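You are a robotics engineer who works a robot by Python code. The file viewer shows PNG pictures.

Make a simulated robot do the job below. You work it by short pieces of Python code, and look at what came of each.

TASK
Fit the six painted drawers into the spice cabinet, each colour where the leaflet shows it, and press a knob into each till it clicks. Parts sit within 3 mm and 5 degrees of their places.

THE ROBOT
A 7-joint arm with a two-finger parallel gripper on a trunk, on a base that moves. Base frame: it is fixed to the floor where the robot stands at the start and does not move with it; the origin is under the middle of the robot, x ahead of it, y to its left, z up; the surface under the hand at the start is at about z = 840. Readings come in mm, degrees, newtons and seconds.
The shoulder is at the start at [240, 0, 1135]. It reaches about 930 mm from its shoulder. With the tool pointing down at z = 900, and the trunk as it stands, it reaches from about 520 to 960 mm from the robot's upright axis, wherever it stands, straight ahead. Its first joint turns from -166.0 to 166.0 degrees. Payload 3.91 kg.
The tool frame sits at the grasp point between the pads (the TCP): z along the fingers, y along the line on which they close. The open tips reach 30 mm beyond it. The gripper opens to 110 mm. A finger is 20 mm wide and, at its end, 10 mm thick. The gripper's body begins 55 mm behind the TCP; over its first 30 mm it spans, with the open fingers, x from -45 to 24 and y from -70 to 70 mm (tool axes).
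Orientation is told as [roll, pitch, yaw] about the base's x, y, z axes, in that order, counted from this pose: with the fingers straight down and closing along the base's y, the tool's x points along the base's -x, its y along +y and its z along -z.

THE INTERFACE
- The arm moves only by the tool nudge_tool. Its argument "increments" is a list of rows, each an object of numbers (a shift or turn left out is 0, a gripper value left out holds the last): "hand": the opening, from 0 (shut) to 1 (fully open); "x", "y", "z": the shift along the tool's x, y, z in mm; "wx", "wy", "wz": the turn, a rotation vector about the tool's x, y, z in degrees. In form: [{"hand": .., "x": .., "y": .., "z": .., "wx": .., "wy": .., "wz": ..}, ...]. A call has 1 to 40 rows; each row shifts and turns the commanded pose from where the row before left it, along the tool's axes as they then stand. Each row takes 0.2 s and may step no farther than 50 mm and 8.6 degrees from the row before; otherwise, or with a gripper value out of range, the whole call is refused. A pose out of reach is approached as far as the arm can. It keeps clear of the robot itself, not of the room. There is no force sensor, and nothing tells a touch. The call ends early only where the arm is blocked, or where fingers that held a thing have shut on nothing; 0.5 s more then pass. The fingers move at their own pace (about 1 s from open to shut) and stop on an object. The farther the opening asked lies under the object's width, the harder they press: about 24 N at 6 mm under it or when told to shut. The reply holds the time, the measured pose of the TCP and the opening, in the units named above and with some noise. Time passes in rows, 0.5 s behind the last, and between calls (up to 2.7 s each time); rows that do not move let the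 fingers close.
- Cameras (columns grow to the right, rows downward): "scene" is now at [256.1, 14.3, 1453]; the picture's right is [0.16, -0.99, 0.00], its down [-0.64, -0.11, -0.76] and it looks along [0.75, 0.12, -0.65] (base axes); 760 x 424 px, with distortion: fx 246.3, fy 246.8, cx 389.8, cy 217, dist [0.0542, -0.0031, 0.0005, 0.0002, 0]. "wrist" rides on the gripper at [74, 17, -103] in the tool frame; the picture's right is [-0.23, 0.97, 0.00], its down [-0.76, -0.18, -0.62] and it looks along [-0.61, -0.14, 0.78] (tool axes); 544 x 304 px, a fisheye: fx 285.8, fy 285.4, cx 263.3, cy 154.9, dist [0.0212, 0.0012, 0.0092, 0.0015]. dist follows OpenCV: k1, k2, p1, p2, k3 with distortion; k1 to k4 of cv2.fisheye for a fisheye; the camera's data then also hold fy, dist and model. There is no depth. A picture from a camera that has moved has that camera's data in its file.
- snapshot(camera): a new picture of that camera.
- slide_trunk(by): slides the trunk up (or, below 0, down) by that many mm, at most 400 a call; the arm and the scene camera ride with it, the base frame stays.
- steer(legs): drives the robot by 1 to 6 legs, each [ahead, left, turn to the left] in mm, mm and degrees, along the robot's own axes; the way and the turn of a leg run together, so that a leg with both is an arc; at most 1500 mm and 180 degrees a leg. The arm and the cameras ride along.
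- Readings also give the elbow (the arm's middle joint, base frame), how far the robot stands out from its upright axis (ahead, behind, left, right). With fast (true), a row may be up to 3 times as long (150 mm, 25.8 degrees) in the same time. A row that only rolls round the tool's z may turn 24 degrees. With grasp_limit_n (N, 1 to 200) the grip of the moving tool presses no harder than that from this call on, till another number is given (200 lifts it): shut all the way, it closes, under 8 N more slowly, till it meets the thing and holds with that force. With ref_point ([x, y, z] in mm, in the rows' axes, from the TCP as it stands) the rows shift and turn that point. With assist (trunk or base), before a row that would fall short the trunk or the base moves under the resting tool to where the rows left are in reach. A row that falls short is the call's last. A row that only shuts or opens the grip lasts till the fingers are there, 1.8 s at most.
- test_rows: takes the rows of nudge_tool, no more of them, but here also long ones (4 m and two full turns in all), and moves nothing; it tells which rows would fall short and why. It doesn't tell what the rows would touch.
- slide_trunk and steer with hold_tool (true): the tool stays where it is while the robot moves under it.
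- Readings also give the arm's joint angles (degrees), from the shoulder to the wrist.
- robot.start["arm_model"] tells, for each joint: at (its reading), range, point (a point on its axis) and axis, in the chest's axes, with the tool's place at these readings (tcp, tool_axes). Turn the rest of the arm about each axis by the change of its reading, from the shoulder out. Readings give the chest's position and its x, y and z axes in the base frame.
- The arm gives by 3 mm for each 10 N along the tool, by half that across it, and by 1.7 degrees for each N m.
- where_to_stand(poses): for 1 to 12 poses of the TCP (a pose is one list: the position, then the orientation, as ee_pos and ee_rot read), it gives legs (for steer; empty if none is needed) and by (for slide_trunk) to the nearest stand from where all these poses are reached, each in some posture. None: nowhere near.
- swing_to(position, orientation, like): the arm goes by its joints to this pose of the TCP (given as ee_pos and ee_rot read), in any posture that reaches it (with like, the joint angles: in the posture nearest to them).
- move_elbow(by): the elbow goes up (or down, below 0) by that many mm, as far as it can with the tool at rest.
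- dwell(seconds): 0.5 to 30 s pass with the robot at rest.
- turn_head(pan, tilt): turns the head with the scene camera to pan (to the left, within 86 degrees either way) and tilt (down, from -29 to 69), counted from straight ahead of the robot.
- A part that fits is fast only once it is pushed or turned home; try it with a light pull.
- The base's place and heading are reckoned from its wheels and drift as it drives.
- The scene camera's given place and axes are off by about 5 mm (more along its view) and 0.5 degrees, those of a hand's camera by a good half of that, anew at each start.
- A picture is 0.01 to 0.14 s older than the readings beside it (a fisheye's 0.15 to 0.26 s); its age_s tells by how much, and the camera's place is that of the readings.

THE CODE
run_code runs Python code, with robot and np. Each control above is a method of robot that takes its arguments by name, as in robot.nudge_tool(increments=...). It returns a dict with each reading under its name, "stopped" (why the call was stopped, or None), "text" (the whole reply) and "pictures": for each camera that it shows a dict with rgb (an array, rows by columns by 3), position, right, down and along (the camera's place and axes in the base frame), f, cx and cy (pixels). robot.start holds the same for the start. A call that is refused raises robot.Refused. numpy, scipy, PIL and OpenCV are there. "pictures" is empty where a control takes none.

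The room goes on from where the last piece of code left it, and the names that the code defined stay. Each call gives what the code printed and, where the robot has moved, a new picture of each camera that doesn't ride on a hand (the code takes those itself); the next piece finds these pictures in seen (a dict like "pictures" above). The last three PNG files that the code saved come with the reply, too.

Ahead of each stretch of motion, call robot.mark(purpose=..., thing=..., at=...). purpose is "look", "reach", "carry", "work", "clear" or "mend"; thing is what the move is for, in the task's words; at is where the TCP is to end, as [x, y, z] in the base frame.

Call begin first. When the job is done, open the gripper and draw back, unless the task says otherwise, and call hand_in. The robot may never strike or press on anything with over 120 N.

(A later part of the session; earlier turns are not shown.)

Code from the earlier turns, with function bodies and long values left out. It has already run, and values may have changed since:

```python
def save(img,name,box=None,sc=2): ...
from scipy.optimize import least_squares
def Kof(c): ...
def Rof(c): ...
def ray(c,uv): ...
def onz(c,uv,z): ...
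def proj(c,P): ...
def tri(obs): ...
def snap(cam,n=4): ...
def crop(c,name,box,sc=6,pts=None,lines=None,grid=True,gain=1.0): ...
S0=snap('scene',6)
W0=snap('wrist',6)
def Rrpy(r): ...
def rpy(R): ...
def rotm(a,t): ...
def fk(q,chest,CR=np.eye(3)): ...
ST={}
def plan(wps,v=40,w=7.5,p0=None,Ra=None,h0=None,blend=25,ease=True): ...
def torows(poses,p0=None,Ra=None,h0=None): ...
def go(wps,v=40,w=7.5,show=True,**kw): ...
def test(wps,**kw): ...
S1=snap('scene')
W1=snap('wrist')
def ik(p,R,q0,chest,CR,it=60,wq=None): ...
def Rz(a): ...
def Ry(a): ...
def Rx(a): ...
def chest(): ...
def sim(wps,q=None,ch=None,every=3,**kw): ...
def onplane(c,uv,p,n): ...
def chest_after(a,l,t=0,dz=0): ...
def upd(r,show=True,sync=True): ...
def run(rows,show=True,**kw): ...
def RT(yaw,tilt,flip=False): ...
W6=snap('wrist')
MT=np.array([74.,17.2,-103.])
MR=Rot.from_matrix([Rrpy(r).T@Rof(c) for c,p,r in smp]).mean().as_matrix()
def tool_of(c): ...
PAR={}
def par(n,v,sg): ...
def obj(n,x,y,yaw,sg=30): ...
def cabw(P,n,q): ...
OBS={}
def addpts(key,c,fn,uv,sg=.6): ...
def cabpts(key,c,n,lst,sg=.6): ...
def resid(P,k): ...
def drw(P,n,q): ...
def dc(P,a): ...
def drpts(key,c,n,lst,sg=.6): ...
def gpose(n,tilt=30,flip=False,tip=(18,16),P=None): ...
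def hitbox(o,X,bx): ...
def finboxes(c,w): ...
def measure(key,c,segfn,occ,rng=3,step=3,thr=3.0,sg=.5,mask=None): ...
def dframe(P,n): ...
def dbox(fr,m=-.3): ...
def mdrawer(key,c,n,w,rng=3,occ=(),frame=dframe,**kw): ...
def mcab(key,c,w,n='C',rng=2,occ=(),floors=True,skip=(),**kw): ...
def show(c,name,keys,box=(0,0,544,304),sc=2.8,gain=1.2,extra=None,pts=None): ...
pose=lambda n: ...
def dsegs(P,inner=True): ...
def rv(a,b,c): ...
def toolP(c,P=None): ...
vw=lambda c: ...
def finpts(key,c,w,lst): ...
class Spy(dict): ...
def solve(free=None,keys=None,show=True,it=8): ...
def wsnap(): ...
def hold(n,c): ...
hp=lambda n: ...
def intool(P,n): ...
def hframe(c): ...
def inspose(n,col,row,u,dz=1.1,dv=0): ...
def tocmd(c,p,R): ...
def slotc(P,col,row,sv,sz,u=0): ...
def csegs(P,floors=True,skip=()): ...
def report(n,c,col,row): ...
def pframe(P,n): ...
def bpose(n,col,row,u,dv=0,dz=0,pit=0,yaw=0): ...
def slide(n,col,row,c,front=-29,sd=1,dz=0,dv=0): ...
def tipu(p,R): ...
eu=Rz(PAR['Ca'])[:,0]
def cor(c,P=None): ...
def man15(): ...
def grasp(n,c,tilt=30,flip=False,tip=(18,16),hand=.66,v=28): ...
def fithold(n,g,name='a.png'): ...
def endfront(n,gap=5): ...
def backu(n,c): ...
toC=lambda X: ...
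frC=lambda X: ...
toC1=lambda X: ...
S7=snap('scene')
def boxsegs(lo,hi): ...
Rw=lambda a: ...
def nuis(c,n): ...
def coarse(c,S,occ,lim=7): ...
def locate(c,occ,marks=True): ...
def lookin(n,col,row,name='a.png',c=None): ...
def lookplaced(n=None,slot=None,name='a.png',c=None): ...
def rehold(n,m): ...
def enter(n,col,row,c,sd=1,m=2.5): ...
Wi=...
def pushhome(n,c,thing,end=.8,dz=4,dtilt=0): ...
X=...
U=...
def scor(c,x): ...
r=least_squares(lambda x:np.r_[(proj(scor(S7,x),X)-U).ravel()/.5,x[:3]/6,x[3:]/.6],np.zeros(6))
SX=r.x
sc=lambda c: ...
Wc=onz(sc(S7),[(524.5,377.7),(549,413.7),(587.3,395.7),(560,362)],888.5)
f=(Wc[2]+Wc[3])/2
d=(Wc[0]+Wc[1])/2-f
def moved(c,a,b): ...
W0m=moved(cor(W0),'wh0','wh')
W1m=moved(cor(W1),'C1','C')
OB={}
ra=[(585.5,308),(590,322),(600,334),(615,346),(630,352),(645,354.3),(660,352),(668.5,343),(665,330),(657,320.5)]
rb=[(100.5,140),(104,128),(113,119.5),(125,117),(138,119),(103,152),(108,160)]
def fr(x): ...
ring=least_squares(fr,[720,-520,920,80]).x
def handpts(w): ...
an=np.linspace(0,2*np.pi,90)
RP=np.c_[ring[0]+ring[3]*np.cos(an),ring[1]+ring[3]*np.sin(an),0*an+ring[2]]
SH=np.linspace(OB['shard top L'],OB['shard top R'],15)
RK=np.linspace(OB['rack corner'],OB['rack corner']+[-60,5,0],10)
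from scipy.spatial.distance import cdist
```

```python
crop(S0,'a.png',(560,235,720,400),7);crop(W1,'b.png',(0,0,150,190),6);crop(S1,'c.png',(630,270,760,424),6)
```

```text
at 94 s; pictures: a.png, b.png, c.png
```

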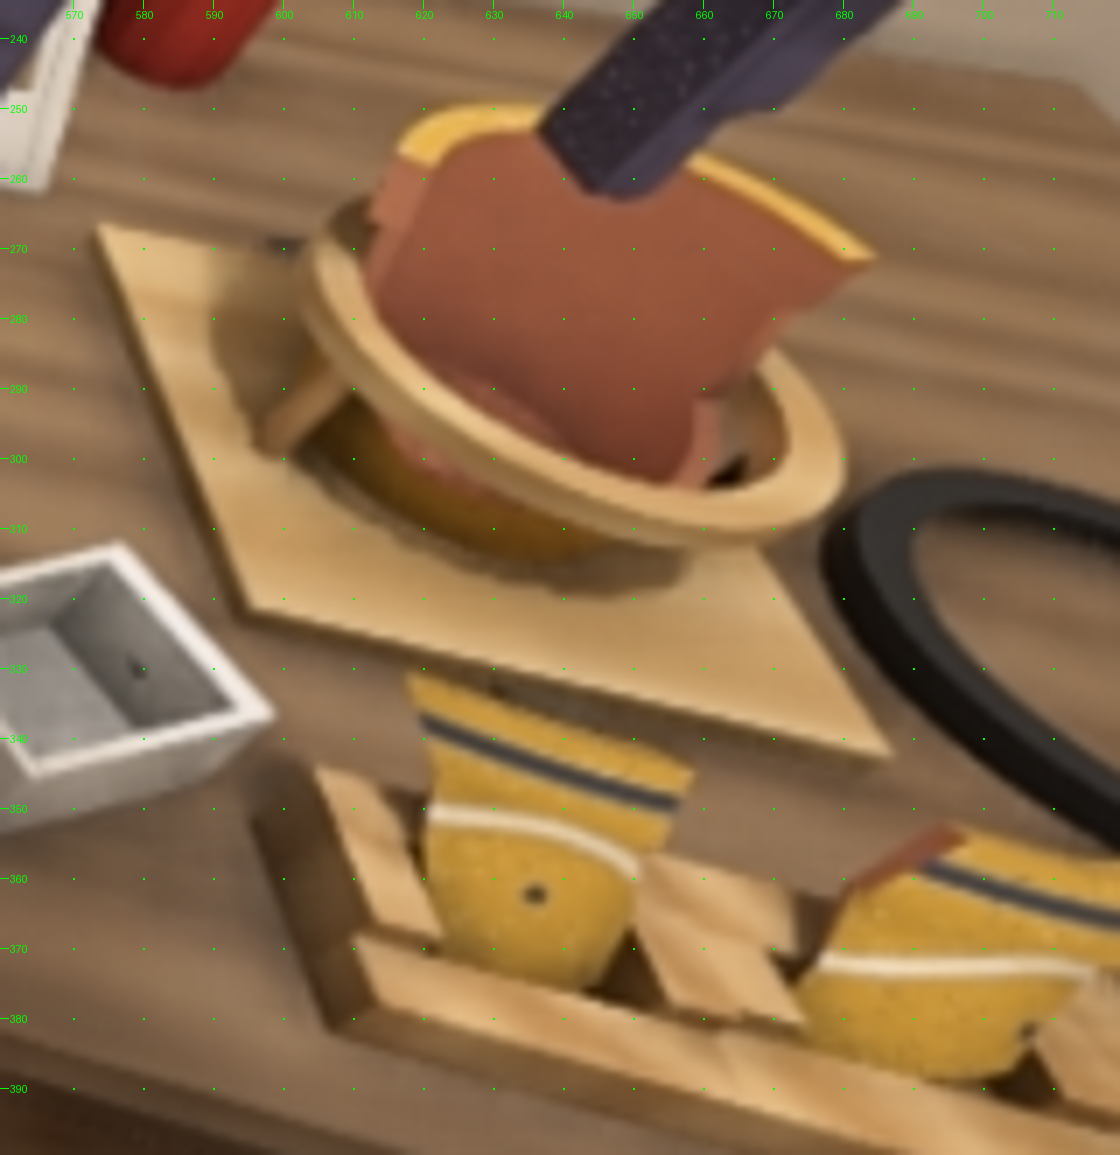

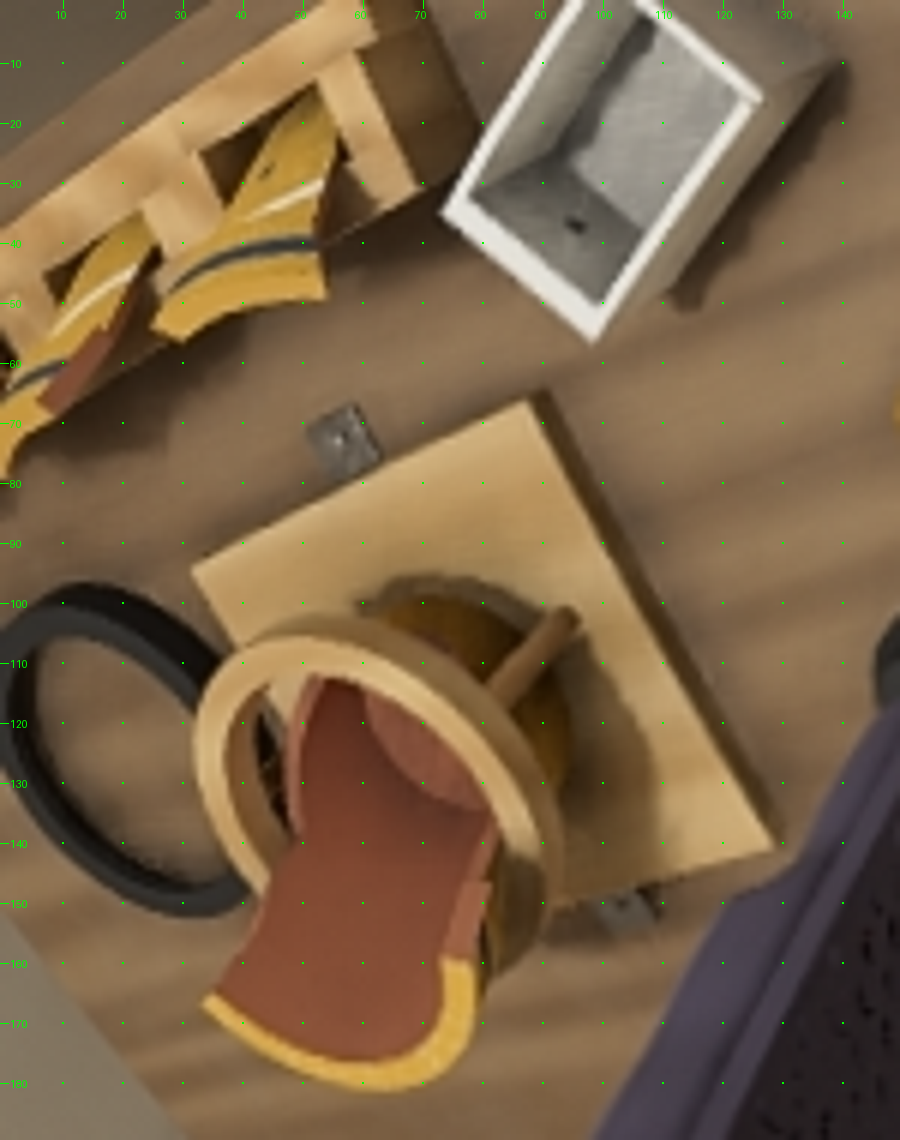

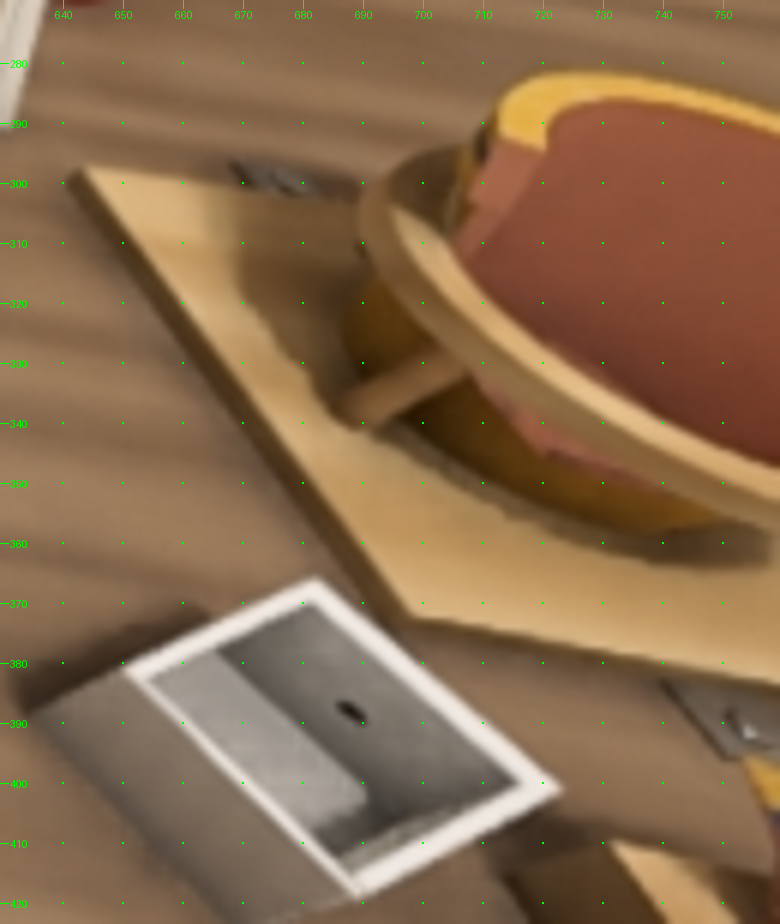

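```python
cams=dict(S0=moved(sc(S0),'wh0','wh'),W0=W0m,S1=moved(sc(S1),'C1','C'),W1=W1m,S7=sc(S7))
known={(1,-1,1):dict(S0=(544.2,319.7),W0=(244.7,40),S1=(650,381),W1=(126.7,15.7),S7=(524.5,377.7)),(1,1,1):dict(S0=(564,345.7),W0=(217.5,9.7),S1=(689,419.3),S7=(549,413.7)),(0,1,1):dict(S0=(599,336.8),W0=(173.7,47.7),S1=(723.5,401),W1=(72.7,35),S7=(587.3,395.7)),(0,-1,1):dict(S0=(577,311.7),W0=(199.8,75.2),S1=(682,365.5),W1=(98.3,56.7),S7=(560,362)),(1,-1,0):dict(S0=(537,330),W0=(246,31.5),W1=(138.5,10),S7=(518,385.5),S1=(634,388))}
unk={'shL':dict(S0=(617.5,330.5),W0=(156,61.5),S1=(753,395.5),W1=(54,49.3),S7=(607.5,390)),'shR':dict(S0=(658.7,344.7),W0=(117.5,59),W1=(24.5,53.7),S7=(654.5,408.5)),'rack':dict(S0=(604.5,343.7),W0=(168.5,42.3),S1=(731,409.3),W1=(69.7,31),S7=(593,404)),'rackb':dict(S0=(595.3,351.5),W0=(174.7,35),S1=(713,413.5),S7=(583.3,410.5)),'rackn':dict(S0=(613.5,378),W0=(160,2.5)),'plate':dict(S0=(595,321.3),W0=(174.5,79),S1=(698,372),W1=(87.3,66),S7=(580,368.3)),'plate2':dict(S0=(687,342.5),W0=(93.3,97.7),W1=(31.3,94.5),S7=(679.5,388)),'plate3':dict(S0=(573.3,266.3),W0=(200,156.3),W1=(128.3,141),S7=(551.7,296.3),S1=(643.3,297)),'potL':dict(S0=(616.3,256),W0=(163,178),W1=(78.5,159.5),S7=(597,291),S1=(712.7,292)),'potR':dict(S0=(684.7,271.3),W0=(99.5,180),W1=(33,166.3),S7=(670.5,306.5)),'dot':dict(S0=(635.8,362.2),W0=(137,33),W1=(43.8,28))}
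cn=list(cams);un=list(unk)
def cadj(c,x):
    d=dict(c);d['position']=c['position']+x[:3];M=rv(*x[3:])@Rof(c);d['right'],d['down'],d['along']=M.T;return d
def fb(x):
    cs={n:cadj(cams[n],x[6*i:6*i+6]) for i,n in enumerate(cn)};r=[]
    for a,o in known.items():
        for n,uv in o.items():r+=list((proj(cs[n],drw(PAR,'wh',dc(PAR,a)))[0]-uv)/.5)
    for j,u in enumerate(un):
        for n,uv in unk[u].items():r+=list((proj(cs[n],x[30+3*j:33+3*j])[0]-uv)/.5)
    for i,n in enumerate(cn):r+=list(x[6*i:6*i+6]/([8,8,1,.15,.15,.8] if n[0]=='W' else [8,8,3,.4,.4,.8]))
    return np.array(r)
r=least_squares(fb,np.r_[np.zeros(30),np.ravel([onz(cams['W0'],unk[u]['W0'],880) for u in un])]);print(np.sqrt(np.mean(r.fun**2)))
cs={n:cadj(cams[n],r.x[6*i:6*i+6]) for i,n in enumerate(cn)};OB={u:r.x[30+3*j:33+3*j] for j,u in enumerate(un)}
fp,fR=dframe(PAR,'wh')
for u in un:print(u,OB[u],(OB[u]-fp)@fR)
rc=[(32,125),(35,114),(42,107),(51,105),(62,107.5),(75,116),(85,129),(88.5,142),(37,141)];rd=[(604.5,273),(609,285),(620,295),(635,304),(650,309),(665,310.5),(677,307),(680.3,300),(676,290)]
def fr(x):return np.concatenate([np.linalg.norm(onz(cs[n],q,x[2])[:,:2]-x[:2],axis=1) for n,q in[('S7',ra),('W0',rb),('W1',rc),('S0',rd)]])/x[3]*80-80
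ring=least_squares(fr,[720,-520,920,80]).x;print('ring',ring)
RP=np.c_[ring[0]+ring[3]*np.cos(an),ring[1]+ring[3]*np.sin(an),0*an+ring[2]]
SH=np.linspace(OB['shL'],OB['shR'],15);RK=np.r_[np.linspace(OB['rack'],OB['rackn'],20),np.linspace(OB['rack'],OB['rackb'],10)]
for tilt,fl,tip in[(30,0,(17,20)),(26,0,(17,20)),(24,0,(22,22)),(20,0,(20,22)),(22,1,(20,20))]:
    p,R=gpose('wh',tilt,fl,tip);print(tilt,fl,tip,{k:[int(cdist(v@R.T+p,o).min()) for o in(RP,SH,RK,[OB['potL']])] for k,v in handpts(70).items()})
```

```text
0.8184461666959365
shL [ 595.  -402.9  920.8] [-20.2  33.3  81. ]
shR [ 572.8 -451.2  932.8] [-55.1  73.3  93. ]
rack [ 582.8 -392.   880.6] [-5.3 39.9 40.8]
rackb [ 582.9 -393.2  842.2] [-6.4 40.3  2.4]
rackn [ 523.9 -389.5  864.9] [21.2 92.6 25.1]
plate [ 651.1 -416.3  852.9] [-55.4 -12.3  13. ]
plate2 [ 640.3 -586.8  851.2] [-206.5   67.5   11.4]
plate3 [ 821.3 -431.6  849.6] [-139.3 -161.3    9.8]
potL [ 766.7 -455.6  963.4] [-138.7 -101.6  123.6]
potR [ 743.2 -572.3  967.5] [-235.5  -32.2  127.7]
dot [ 553.7 -430.7  886.3] [-28.6  82.4  46.4]
ring [ 730.9 -509.6  917.    67.6]
30 0 (17, 20) {'body': [53, 1, 55, 72], 'bump': [103, 30, 66, 136], 'cam': [5, 62, 116, 97], 'fin': [72, 2, 5, 120]}
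26 0 (17, 20) {'body': [61, 2, 56, 80], 'bump': [110, 34, 68, 144], 'cam': [15, 59, 115, 97], 'fin': [78, 2, 4, 124]}
24 0 (22, 22) {'body': [70, 3, 56, 89], 'bump': [119, 41, 71, 153], 'cam': [24, 54, 112, 99], 'fin': [86, 4, 3, 130]}
20 0 (20, 22) {'body': [75, 8, 58, 96], 'bump': [124, 45, 73, 159], 'cam': [33, 54, 114, 102], 'fin': [89, 8, 2, 132]}
22 1 (20, 20) {'body': [71, 3, 56, 91], 'bump': [52, 17, 58, 102], 'cam': [158, 109, 142, 178], 'fin': [86, 4, 3, 130]}
at 94 s; pictures: none, as the robot has not moved
```

```python
p,R=gpose('wh',9,0,(22,18));print({k:[int(cdist(v@R.T+p,o).min()) for o in(RP,SH,RK,[OB['potL']])] for k,v in handpts(70).items()})
wp=[(ST['p']-eu*35+[0,0,12],None,None,22),([750,150,1020],RT(15,24),.64),([742,-130,1045],RT(70,13)),([680,-300,1015],RT(104,10)),(p-80*R[:,2],R,None,32)]
sim(wp,v=44,w=8,every=5);t=test(wp,v=44,w=8)['text'];print(t);assert t.startswith('every')
robot.mark(purpose='reach',thing='white drawer',at=p.round().tolist())
go(wp,v=44,w=8)
Wg=wsnap();crop(Wg,'b.png',(0,0,544,304),2.6,gain=1.2);show(Wg,'a.png',[],extra=drw(PAR,'wh',dsegs(PAR)),pts=np.r_[SH,RK],sc=2)
```

```text
{'body': [93, 18, 58, 122], 'bump': [142, 58, 76, 183], 'cam': [58, 50, 110, 110], 'fin': [107, 22, 7, 148]}
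0 [809.  245.9 941.3] q [   8.4  103.5 -101.5  117.4   66.8  -84.4  112.7] err 0.0 0.0 elbow [ 740.4  -92.8 1212.5] wrist [ 702.2  253.8 1116. ]
5 [ 749.2  122.9 1022.4] q [ 39.4 103.2 -80.5 137.4  83.4 -81.   76.1] err 0.0 0.0 elbow [ 665.3 -264.9 1222.7] wrist [ 673.6   96.5 1211.1]
10 [ 743.7  -69.9 1039.6] q [ 73.6  91.5 -71.9 134.2 103.2 -86.6  -0.6] err 0.0 0.0 elbow [ 496.6 -392.4 1155.1] wrist [ 712.6 -114.2 1237.4]
15 [ 693.8 -262.3 1021.7] q [  95.    88.5  -74.9  122.6  107.3 -100.   -70.7] err 0.0 0.0 elbow [ 363.8 -408.2 1134.7] wrist [ 697.5 -300.  1223.1]
20 [ 615.1 -366.4  966.5] q [ 110.8   91.3  -85.4  119.5  101.9  -96.4 -109.2] err 0.0 0.0 elbow [ 267.4 -387.5 1145.7] wrist [ 628.3 -395.7 1169. ]
21 rows
every row is in reach
None t 98.4 pos [613.7, -366.7, 967.2] rot [0.0, -8.9, 114.0] w 70.1 err [-1.4 -0.3  0.7] [-0.1 -0.  -0.2] 
   q [111.1, 90.9, -85.0, 119.6, 101.6, -96.9, -109.2] elb [265.5, -385.7, 1144.9] chest [291.3, -38.7, 1134.2] base [154.6, -26.8, -4.5]
at 98 s; pictures: scene, b.png, a.png
```

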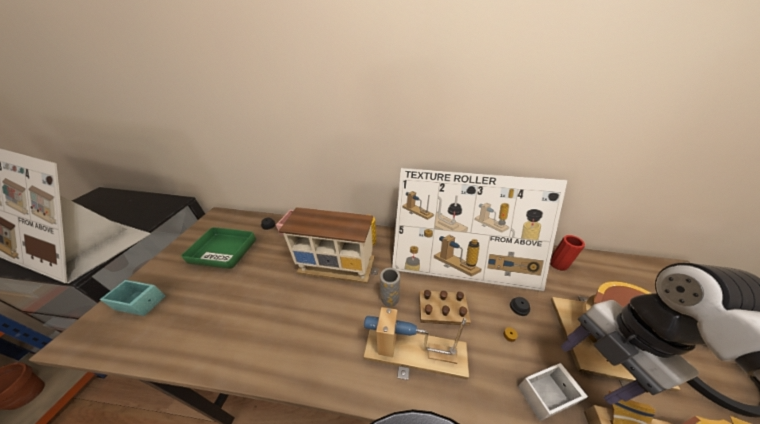

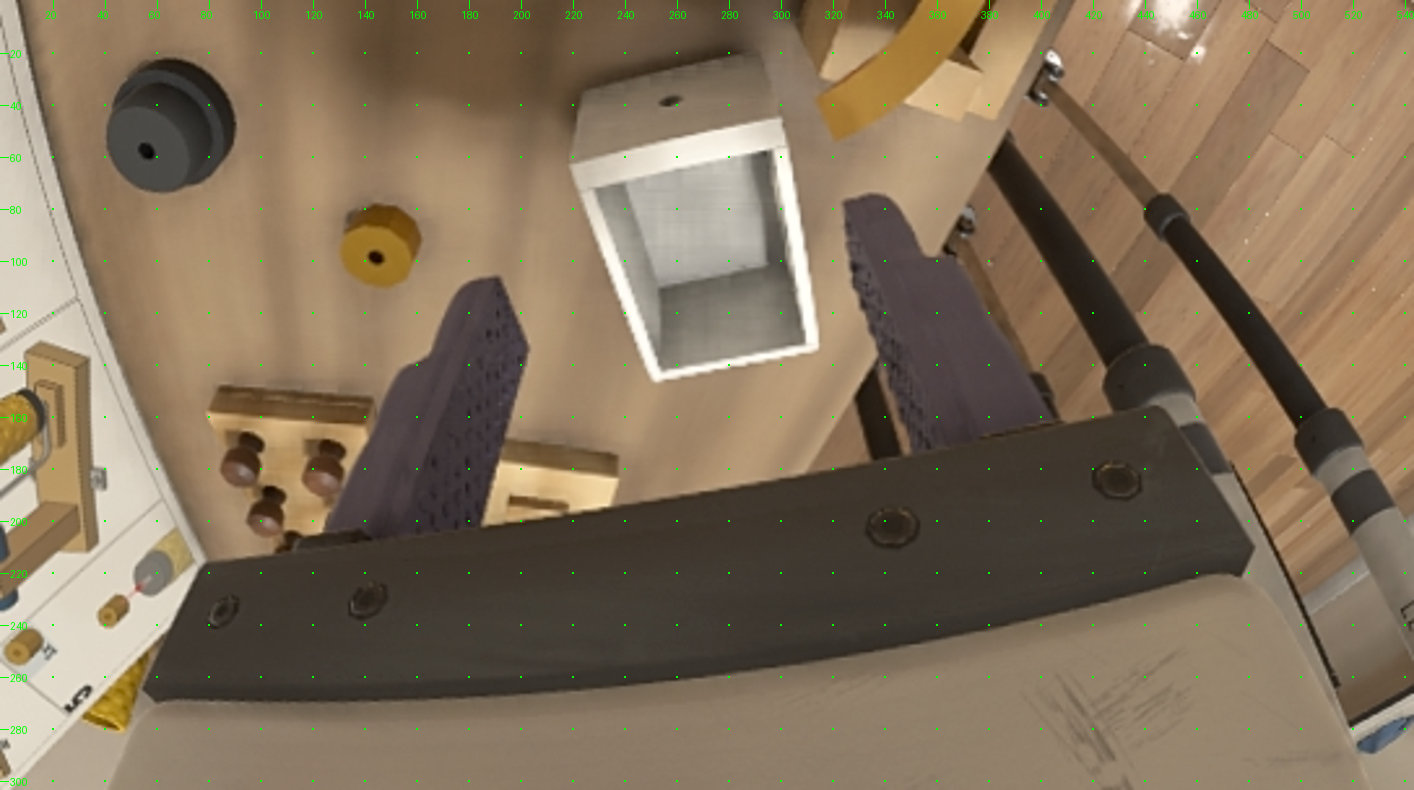

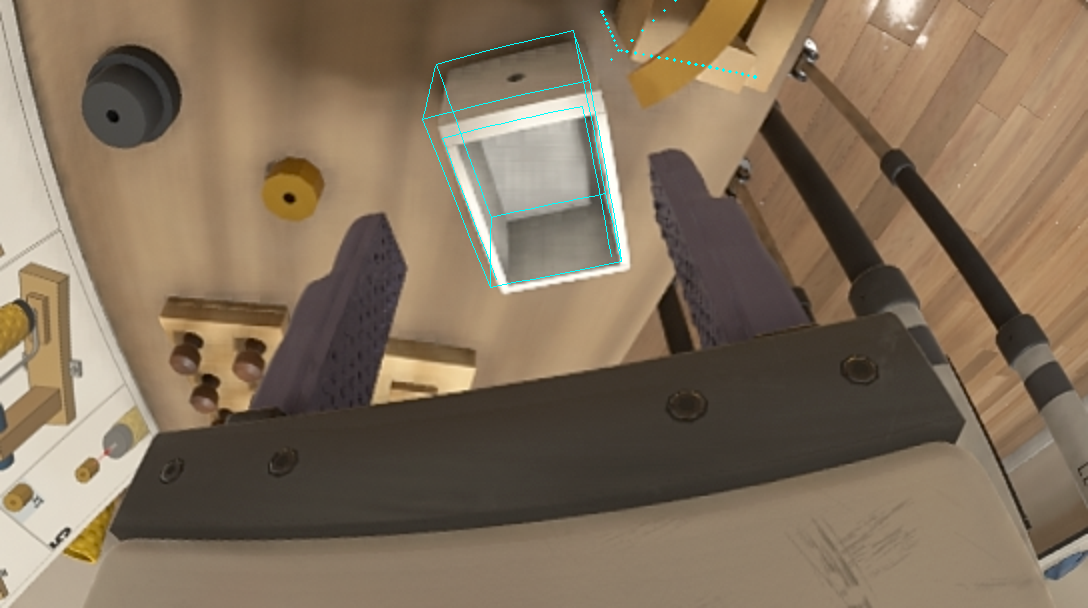

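```python
obj('whp',*[PAR[k] for k in pose('wh')]);k='g'+Wg['_n'];W31=Wg
drpts(k,Wg,'wh',[((0,-1,1),(218.5,63)),((0,1,1),(300,44.5)),((1,-1,1),(251.5,146.5)),((1,1,1),(314.5,134))]);solve(pose('wh'),[k],show=False)
for rng in(2,1.5):mdrawer(k,Wg,'wh',Wg['w'],rng);solve(pose('wh')+vw(Wg),[k],show=rng<2)
fp,fR=dframe(PAR,'wh');cs2={n:moved(c,'whp','wh') for n,c in cs.items()}
for uv in[(321,53),(313,38)]:
    P,e=tri([(cor(Wg),uv)]+[(cs2[n],q) for n,q in unk['shL'].items()]);print((P-fp)@fR,e)
for z in(900,915,930):print(z,((onz(cor(Wg),[(321,53),(313,38),(345,40),(365,20)],z)-fp)@fR)[:,:2].ravel())
print('rack',(onz(cor(Wg),[(306,10)],840)-fp)@fR,(onz(cor(Wg),[(315,27),(378,46)],870)-fp)@fR)
```

```text
whx=612.02(1.03) why=-368.30(1.04) wha=114.18(0.23)
{'gW31': 0.38}
[-14.6  33.4  87.3] [array([-4. , -3.2]), array([ 0.1, -1. ]), array([ 1.1, -1.8]), array([ 1.2, -0.2]), array([-0.9, -1.4]), array([-0.2, -0.3])]
[-19.4  33.2  81.6] [array([ 0.4, -0.8]), array([ 0.4, -0.3]), array([ 0.3, -1. ]), array([-0.4, -0.4]), array([ 0.2, -0.3]), array([ 0. , -0.4])]
900 [  2.7  39.   -8.6  35.4  -3.5  55.1 -15.1  68.6]
915 [ -5.6  36.9 -15.9  33.7 -11.3  51.5 -21.7  63.8]
930 [-13.9  34.8 -23.1  31.9 -19.   47.9 -28.3  58.9]
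rack [-5.4 40.6  0.2] [[-2.4 41.6 30.2]
 [21.2 88.1 30.2]]
at 98 s; pictures: none, as the robot has not moved
```

```python
Wh=grasp('wh',Wg,9,False,(22.5,19),hand=.64,v=22);fithold('wh',Wh)
print(endfront('wh'))
p,R=bpose('wh',-1,1,-6,2.5,2.5,4,3);p0=ST['p'];Rg=ST['R']
wp=[(p0+[-3,8,45],None,None,20),([640,-318,1010],Rz(-6)@Rg),([735,-235,1055],RT(85,10)),([752,-100,1058],RT(52,11)),([722,60,1035],RT(8,13)),(p-eu*22,R),(p,R,None,12)]
sim(wp,v=44,w=8,every=4);print(test(wp,v=44,w=8)['text'])
print('rod',tri([(sc(snap('scene')),(463.5,320)),(W1m,(203,21.5)),(moved(sc(S1),'C1','C'),(595.5,321.5))]))
print('sleeve top',tri([(sc(S7),(390,275)),(cor(W6),(100,130))]))
```

```text
None t 100.8 pos [604.7, -354.0, 888.3] rot [0.1, -8.9, 114.4] w 55.8 err [-1.6 -2.1  1.1] [-0.2 -0.1  0. ] 
   q [113.0, 85.1, -94.6, 122.5, 91.7, -91.7, -109.2] elb [256.8, -382.2, 1101.9] chest [290.5, -38.3, 1135.5] base [154.6, -26.8, -4.5]
hwhx=21.13(0.13) hwhy=-0.04(0.10) hwhz=44.98(0.22) hwha=0.08(0.12) hwhb=0.06(0.15) hwhc=-0.12(0.12)
{'dW32': 0.35}
bottom z 840.04
-32.929940121403924
0 [ 605.8 -350.5  895.2] q [ 112.5   86.5  -94.2  122.8   93.5  -91.3 -108.5] err 0.0 0.0 elbow [ 258.  -382.1 1111.1] wrist [ 619.5 -380.1 1097.6]
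4 [ 641.7 -316.  1005.9] q [106.7  97.3 -82.2 123.  109.6 -93.4 -94.7] err 0.0 0.0 elbow [ 293.5 -391.2 1186.1] wrist [ 651.9 -347.1 1208.3]
8 [ 738.6 -206.4 1055.6] q [ 88.9 104.8 -78.2 121.9 116.3 -85.  -48. ] err 0.0 0.0 elbow [ 403.4 -393.9 1234.5] wrist [ 730.9 -241.9 1257.4]
12 [ 748.3  -80.2 1055.2] q [ 76.8 109.5 -76.4 132.  112.1 -75.5   5.9] err 0.0 0.0 elbow [ 474.4 -374.  1263.4] wrist [ 720.6 -109.1 1256.2]
16 [ 726.9   34.1 1038.7] q [ 57.4 113.2 -77.5 139.  102.8 -74.9  64.9] err 0.0 0.0 elbow [ 574.9 -319.4 1284.3] wrist [ 683.3   22.7 1238.7]
20 [747.3 116.7 996.6] q [ 35.4 107.9 -87.  132.   92.3 -81.2  94.6] err 0.0 0.0 elbow [ 674.9 -239.1 1247.8] wrist [ 701.3  118.  1196.4]
21 [752.2 116.3 996.6] q [ 35.3 106.5 -86.6 131.3  91.6 -82.5  93.9] err 0.0 0.0 elbow [ 677.2 -240.3 1239.5] wrist [ 706.2  117.6 1196.4]
22 rows
every row is in reach
rod (array([ 647.5, -146.1, 1013.2]), [array([ 0.4, -2. ]), array([-3.1, -2.4]), array([-2.3,  0.1])])
sleeve top (array([783.8,   1.2, 937.9]), [array([-0. , -0.2]), array([-0.3, -0.4])])
at 101 s; pictures: scene, a.png
```

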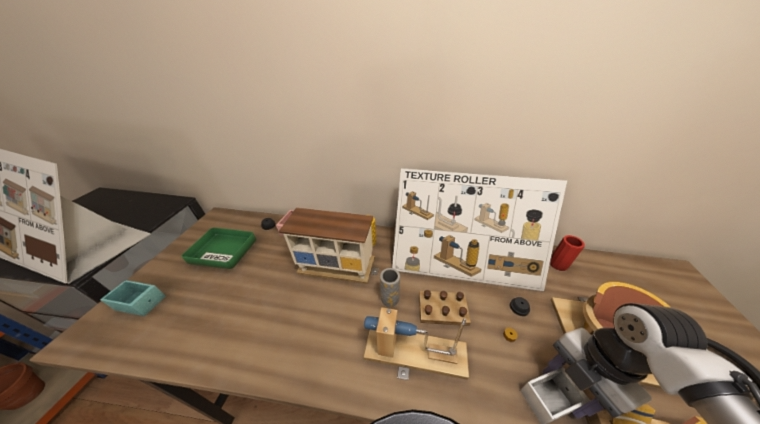

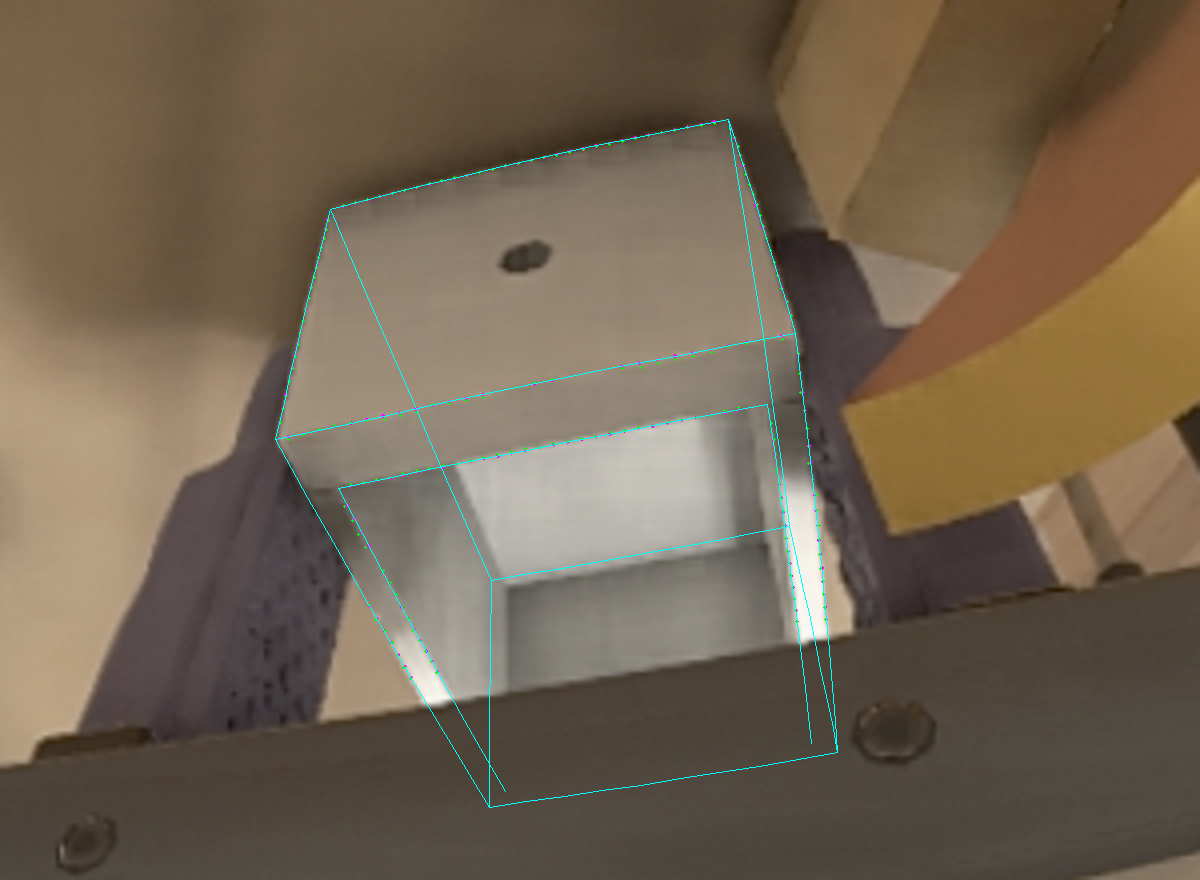

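```python
wp=[(p0+[-3,8,45],None,None,20),([640,-320,1015],Rz(-6)@Rg),([732,-240,1075],RT(85,10)),([748,-100,1078],RT(52,11)),([720,62,1040],RT(8,13)),(p-eu*24,R),(p,R,None,12)]
robot.mark(purpose='carry',thing='white drawer',at=inspose('wh',-1,1,endfront('wh'))[0].round().tolist())
go(wp,v=44,w=8)
Wi=lookin('wh',-1,1)
```

```text
None t 105.6 pos [751.3, 116.4, 996.1] rot [0.0, -12.7, -1.4] w 55.8 err [-0.9  0.1 -0.5] [ 0.1  0.3 -0.1] 
   q [35.5, 107.3, -87.0, 131.4, 92.2, -81.6, 93.9] elb [673.5, -239.6, 1244.4] chest [291.1, -39.4, 1133.8] base [154.6, -26.8, -4.5]
py=66.10(0.17) pz=58.04(0.15) z0=891.92(0.45) Cx=833.14(0.51) Cy=177.54(0.28) Ca=-4.35(0.10) hwhx=21.38(0.27) hwhy=0.02(0.11) hwhz=44.86(0.42) hwha=0.08(0.12) hwhb=0.14(0.12) hwhc=-0.19(0.11)
{'cW29': 0.28, 'pkW29': 0.32, 'cW30': 0.33, 'pkW30': 0.54, 'gW31': 0.27, 'dW32': 0.32, 'dW33': 0.3, 'cW33': 0.29}
nuis [0.45, -0.51, -0.53, -0.02, 0.01, -0.07] npts 209
front [-87.37, -2.97, -2.84] back [-4.43, 0.96, 2.4] rot [0.08, -3.61, 2.71] play 2.11 2.31
at 106 s; pictures: scene, a.png
```

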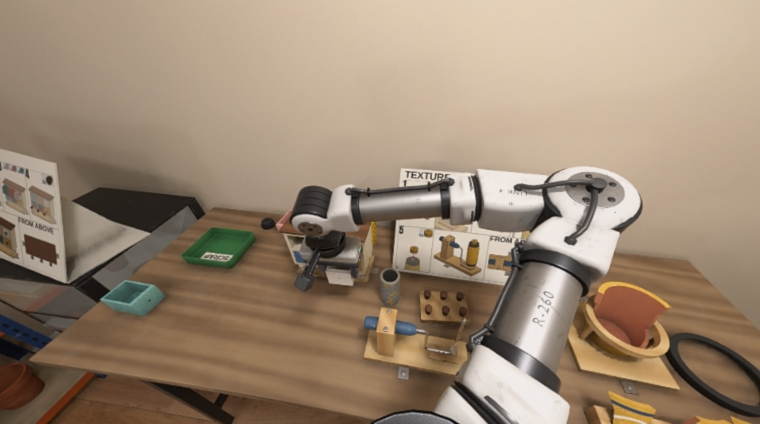

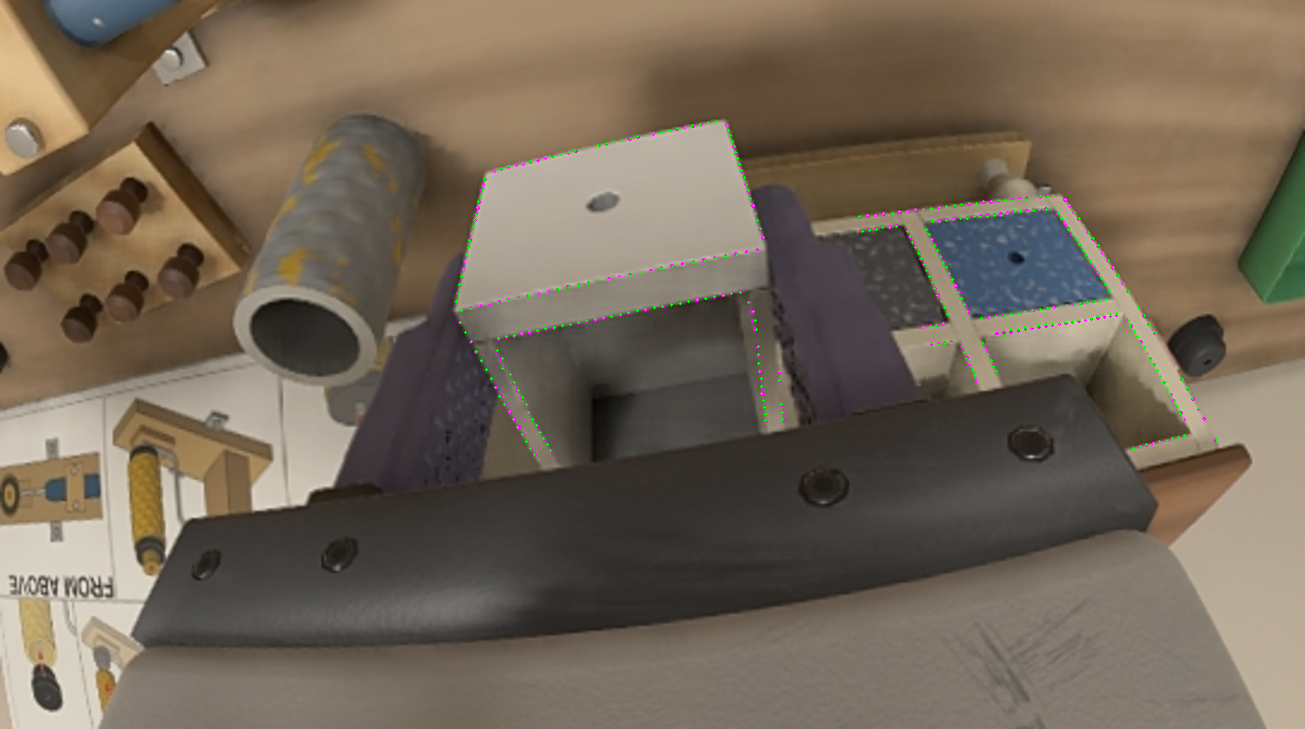

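```python
enter('wh',-1,1,Wi)
Wi=lookin('wh',-1,1);print(backu('wh',Wi))
if backu('wh',Wi)>4.2:
    slide('wh',-1,1,Wi,front=endfront('wh',5.5));Wi=lookin('wh',-1,1,'a.png')
    if backu('wh',Wi)>44:
        pushhome('wh',Wi,'white drawer',end=.3,dz=0,dtilt=16);Wp=lookplaced('wh',(-1,1),'b.png')
```

```text
None t 107.7 pos [756.4, 113.6, 993.4] rot [0.2, -12.5, -1.3] w 56.5 err [-8.6  0.  -0.9] [0.3 0.4 0.1] 
   q [35.7, 107.4, -87.9, 130.6, 92.1, -80.6, 92.8] elb [677.3, -241.2, 1242.2] chest [289.5, -38.2, 1136.3] base [154.5, -26.8, -4.5]
py=66.10(0.17) pz=58.05(0.15) z0=891.91(0.45) Cx=833.12(0.50) Cy=177.51(0.27) Ca=-4.37(0.10) hwhx=21.23(0.26) hwhy=0.04(0.10) hwhz=44.74(0.41) hwha=0.07(0.11) hwhb=-0.15(0.12) hwhc=-0.19(0.11)
{'cW30': 0.33, 'pkW30': 0.54, 'gW31': 0.26, 'dW32': 0.34, 'dW33': 0.37, 'cW33': 0.29, 'dW34': 0.85, 'cW34': 0.31}
nuis [0.13, 0.34, 0.07, -0.08, -0.08, 0.04] npts 222
front [-82.07, -3.4, -5.1] back [0.94, 0.94, 0.44] rot [0.23, -3.81, 2.99] play 2.11 2.31
-0.6595785501985877
at 108 s; pictures: scene, a.png
```

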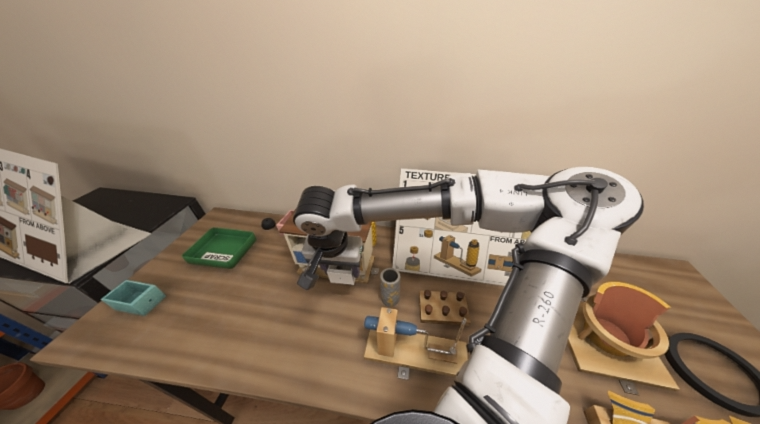

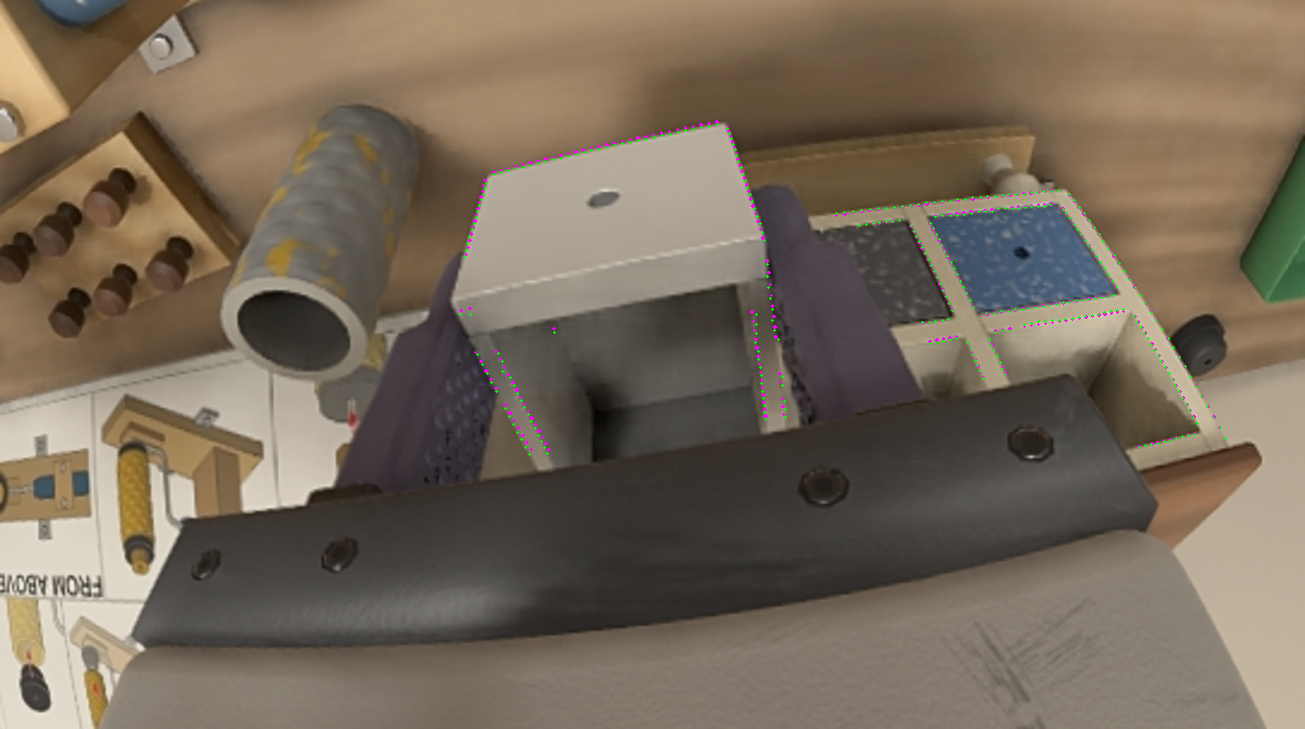

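```python
def corners(n,c,col,row):
    p,R=hframe(c)(PAR,n);print('BR,TR,BL,TL',(toC(np.array([dc(PAR,(1,a,b)) for a in(-1,1) for b in(0,1)])@R.T+p)-[0,col*PAR['py'],PAR['z0']+row*PAR['pz']]).round(1).tolist(),round((PAR['py']-PAR['t'])/2,1),round(PAR['pz']-PAR['th'],1))
Cm=Rz(PAR['Ca']);Co=cabw(PAR,'C',[0,0,0])*[1,1,0]
OBS.pop('dW34');solve(show=('Ld','Wd','Hd','ft','ct'),it=4);rehold('wh','w2')
for rng in(6,4,2,1.5): mdrawer('dW34',Wi,'w2',Wi['w']+2.5,rng,frame=hframe(Wi));solve(hp('w2'),['dW34'],show=rng<2)
report('w2',Wi,-1,1);corners('w2',Wi,-1,1)
p,R=hframe(Wi)(PAR,'w2');show(Wi,'a.png',['dW34'],(170,40,360,205),6,extra=dsegs(PAR)@R.T+p,gain=1.2)
```

```text
ctx=-2.30(0.34) cty=1.21(0.21) ctz=-0.70(0.54) ftip=30.12(0.58) Ld=83.33(0.27) Wd=56.17(0.14) Hd=48.20(0.13)
{'pkW29': 0.32, 'cW30': 0.33, 'pkW30': 0.54, 'gW31': 0.26, 'dW32': 0.32, 'dW33': 0.3, 'cW33': 0.29, 'cW34': 0.31}
hw2x=20.22(0.14) hw2y=0.07(0.11) hw2z=45.86(0.22) hw2a=0.09(0.15) hw2b=-3.44(0.17) hw2c=-0.25(0.14)
{'dW34': 0.31}
front [-80.86, -3.31, -6.01] back [1.73, 0.91, 4.29] rot [0.35, -7.1, 2.93] play 2.11 2.31
BR,TR,BL,TL [[3.2, -27.1, 4.2], [-2.8, -27.6, 52.0], [0.3, 29.0, 4.4], [-5.7, 28.5, 52.2]] 29.1 50.5
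at 108 s; pictures: a.png
```

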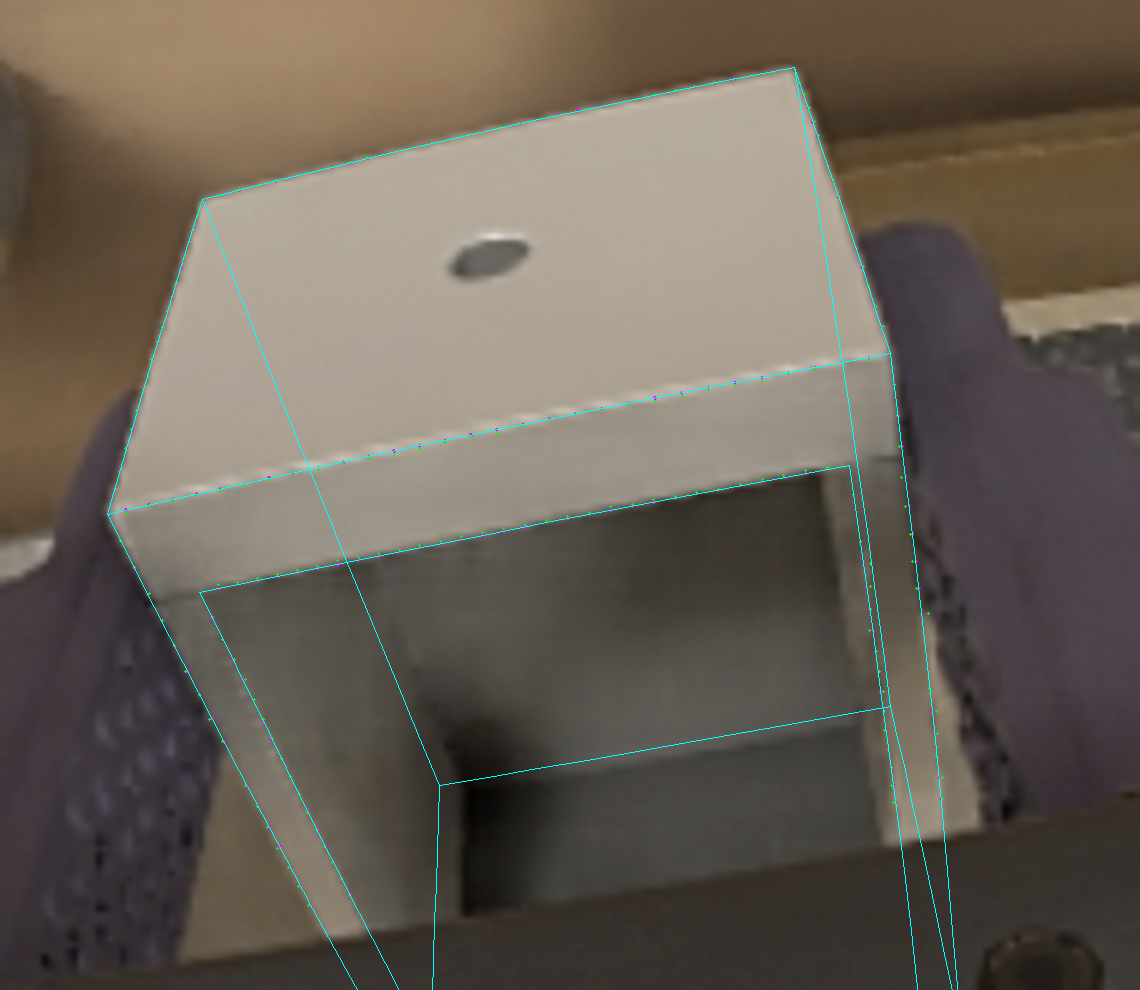

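```python
W33=OBS['cW33'][0]
robot.mark(purpose='mend',thing='white drawer',at=inspose('w2',-1,1,endfront('w2'))[0].round().tolist())
go([(*tocmd(W33,*bpose('w2',-1,1,-5,.3,1.5,5,5)),None,8)])
OBS.pop('dW34');Wi=lookin('w2',-1,1);corners('w2',Wi,-1,1)
```

```text
None t 108.7 pos [753.4, 111.3, 995.2] rot [-0.4, -11.0, 1.3] w 56.1 err [-0.8 -1.5 -0. ] [-0.3 -0.2  0.2] 
   q [36.4, 106.9, -87.0, 130.7, 93.8, -81.3, 89.6] elb [674.4, -245.5, 1241.4] chest [291.6, -39.2, 1135.4] base [154.7, -26.9, -4.5]
py=66.09(0.16) pz=58.04(0.14) z0=892.13(0.45) Cx=832.77(0.49) Cy=177.54(0.27) Ca=-4.34(0.09) hw2x=21.07(0.28) hw2y=0.13(0.13) hw2z=45.83(0.45) hw2a=0.09(0.16) hw2b=-4.16(0.18) hw2c=-0.29(0.15)
{'pkW30': 0.54, 'gW31': 0.26, 'dW32': 0.33, 'dW33': 0.31, 'cW33': 0.29, 'cW34': 0.31, 'dW35': 0.35, 'cW35': 0.32}
nuis [3.88, -0.61, 0.56, 0.01, -0.1, -0.23] npts 199
front [-82.25, -7.81, -3.49] back [0.31, -0.49, 5.67] rot [0.08, -6.32, 5.05] play 2.09 2.31
BR,TR,BL,TL [[2.5, -28.5, 5.8], [-2.8, -28.8, 53.7], [-2.5, 27.5, 5.6], [-7.8, 27.2, 53.5]] 29.1 50.5
at 109 s; pictures: scene, a.png
```

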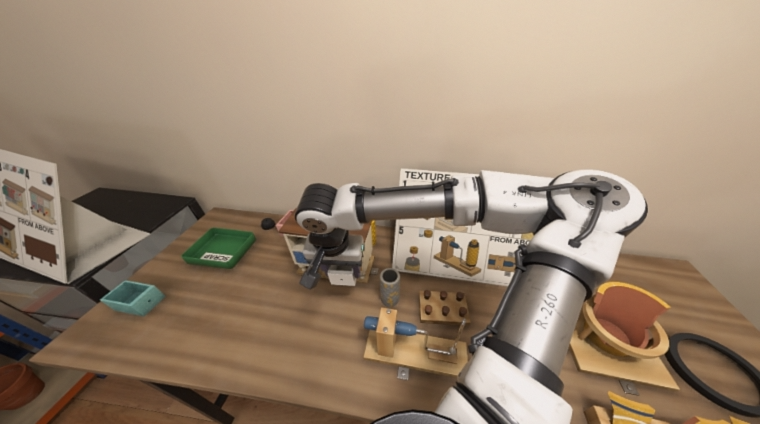

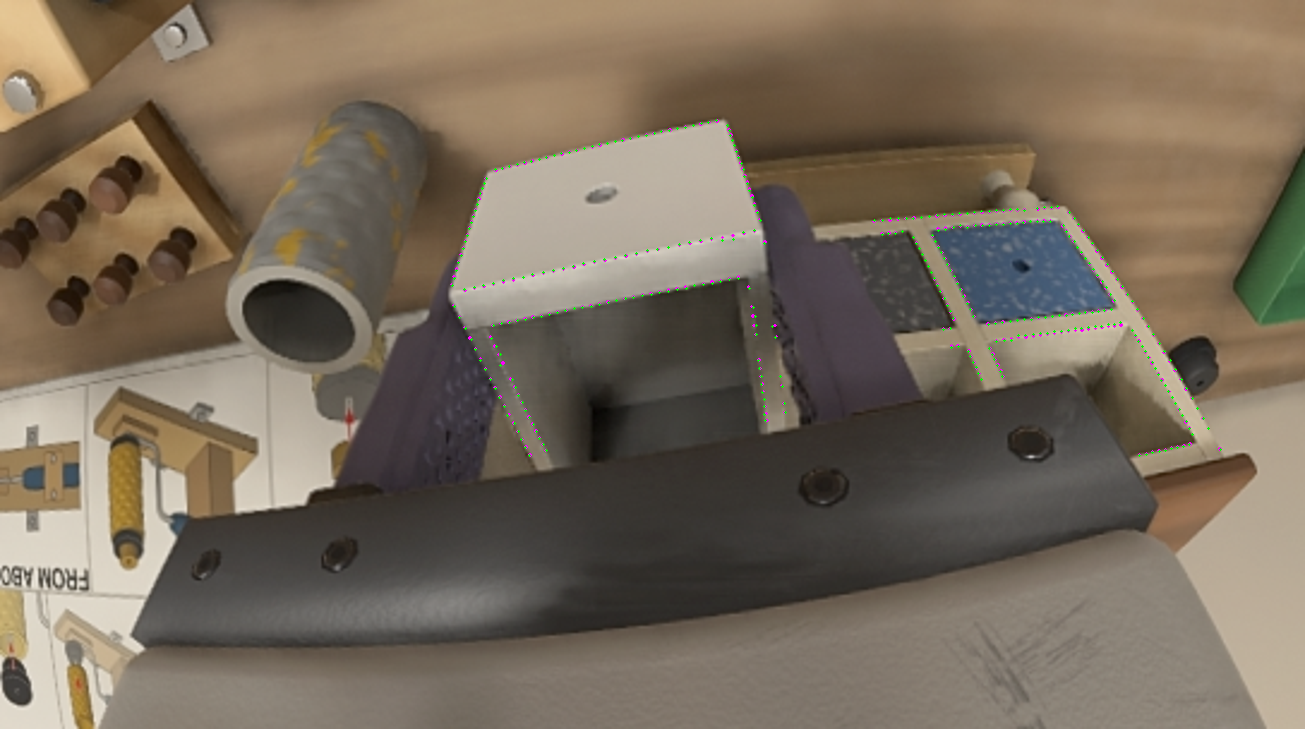

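```python
go([(*tocmd(Wi,*bpose('w2',-1,1,-2,-.4,-1.3,5.5,4.5)),None,4),(*tocmd(Wi,*bpose('w2',-1,1,1,-.4,-1.3,5,4)),None,4)])
Wi=lookin('w2',-1,1);corners('w2',Wi,-1,1)
```

```text
None t 109.8 pos [755.8, 114.1, 991.5] rot [-0.3, -9.9, -0.1] w 56.2 err [-2.1  0.1  0.4] [-0.4 -0.4 -0.2] 
   q [35.4, 106.4, -87.8, 129.2, 94.2, -81.6, 90.1] elb [676.8, -242.2, 1240.7] chest [291.2, -39.2, 1135.4] base [154.5, -26.8, -4.5]
py=66.06(0.16) pz=58.01(0.14) z0=892.16(0.45) Cx=832.64(0.48) Cy=177.56(0.26) Ca=-4.33(0.09) hw2x=21.05(0.27) hw2y=0.13(0.12) hw2z=45.81(0.42) hw2a=0.11(0.14) hw2b=-4.25(0.13) hw2c=-0.31(0.13)
{'dW32': 0.34, 'dW33': 0.32, 'cW33': 0.29, 'cW34': 0.31, 'dW35': 0.34, 'cW35': 0.32, 'dW36': 0.29, 'cW36': 0.31}
nuis [0.61, -0.05, 1.12, 0.05, -0.03, -0.03] npts 209
front [-84.09, -4.56, -5.99] back [-1.23, 1.04, 1.67] rot [0.06, -5.27, 3.86] play 2.07 2.29
BR,TR,BL,TL [[0.2, -27.0, 1.7], [-4.2, -27.2, 49.7], [-3.6, 29.1, 1.6], [-8.0, 28.9, 49.6]] 29.1 50.5
at 110 s; pictures: scene, a.png
```

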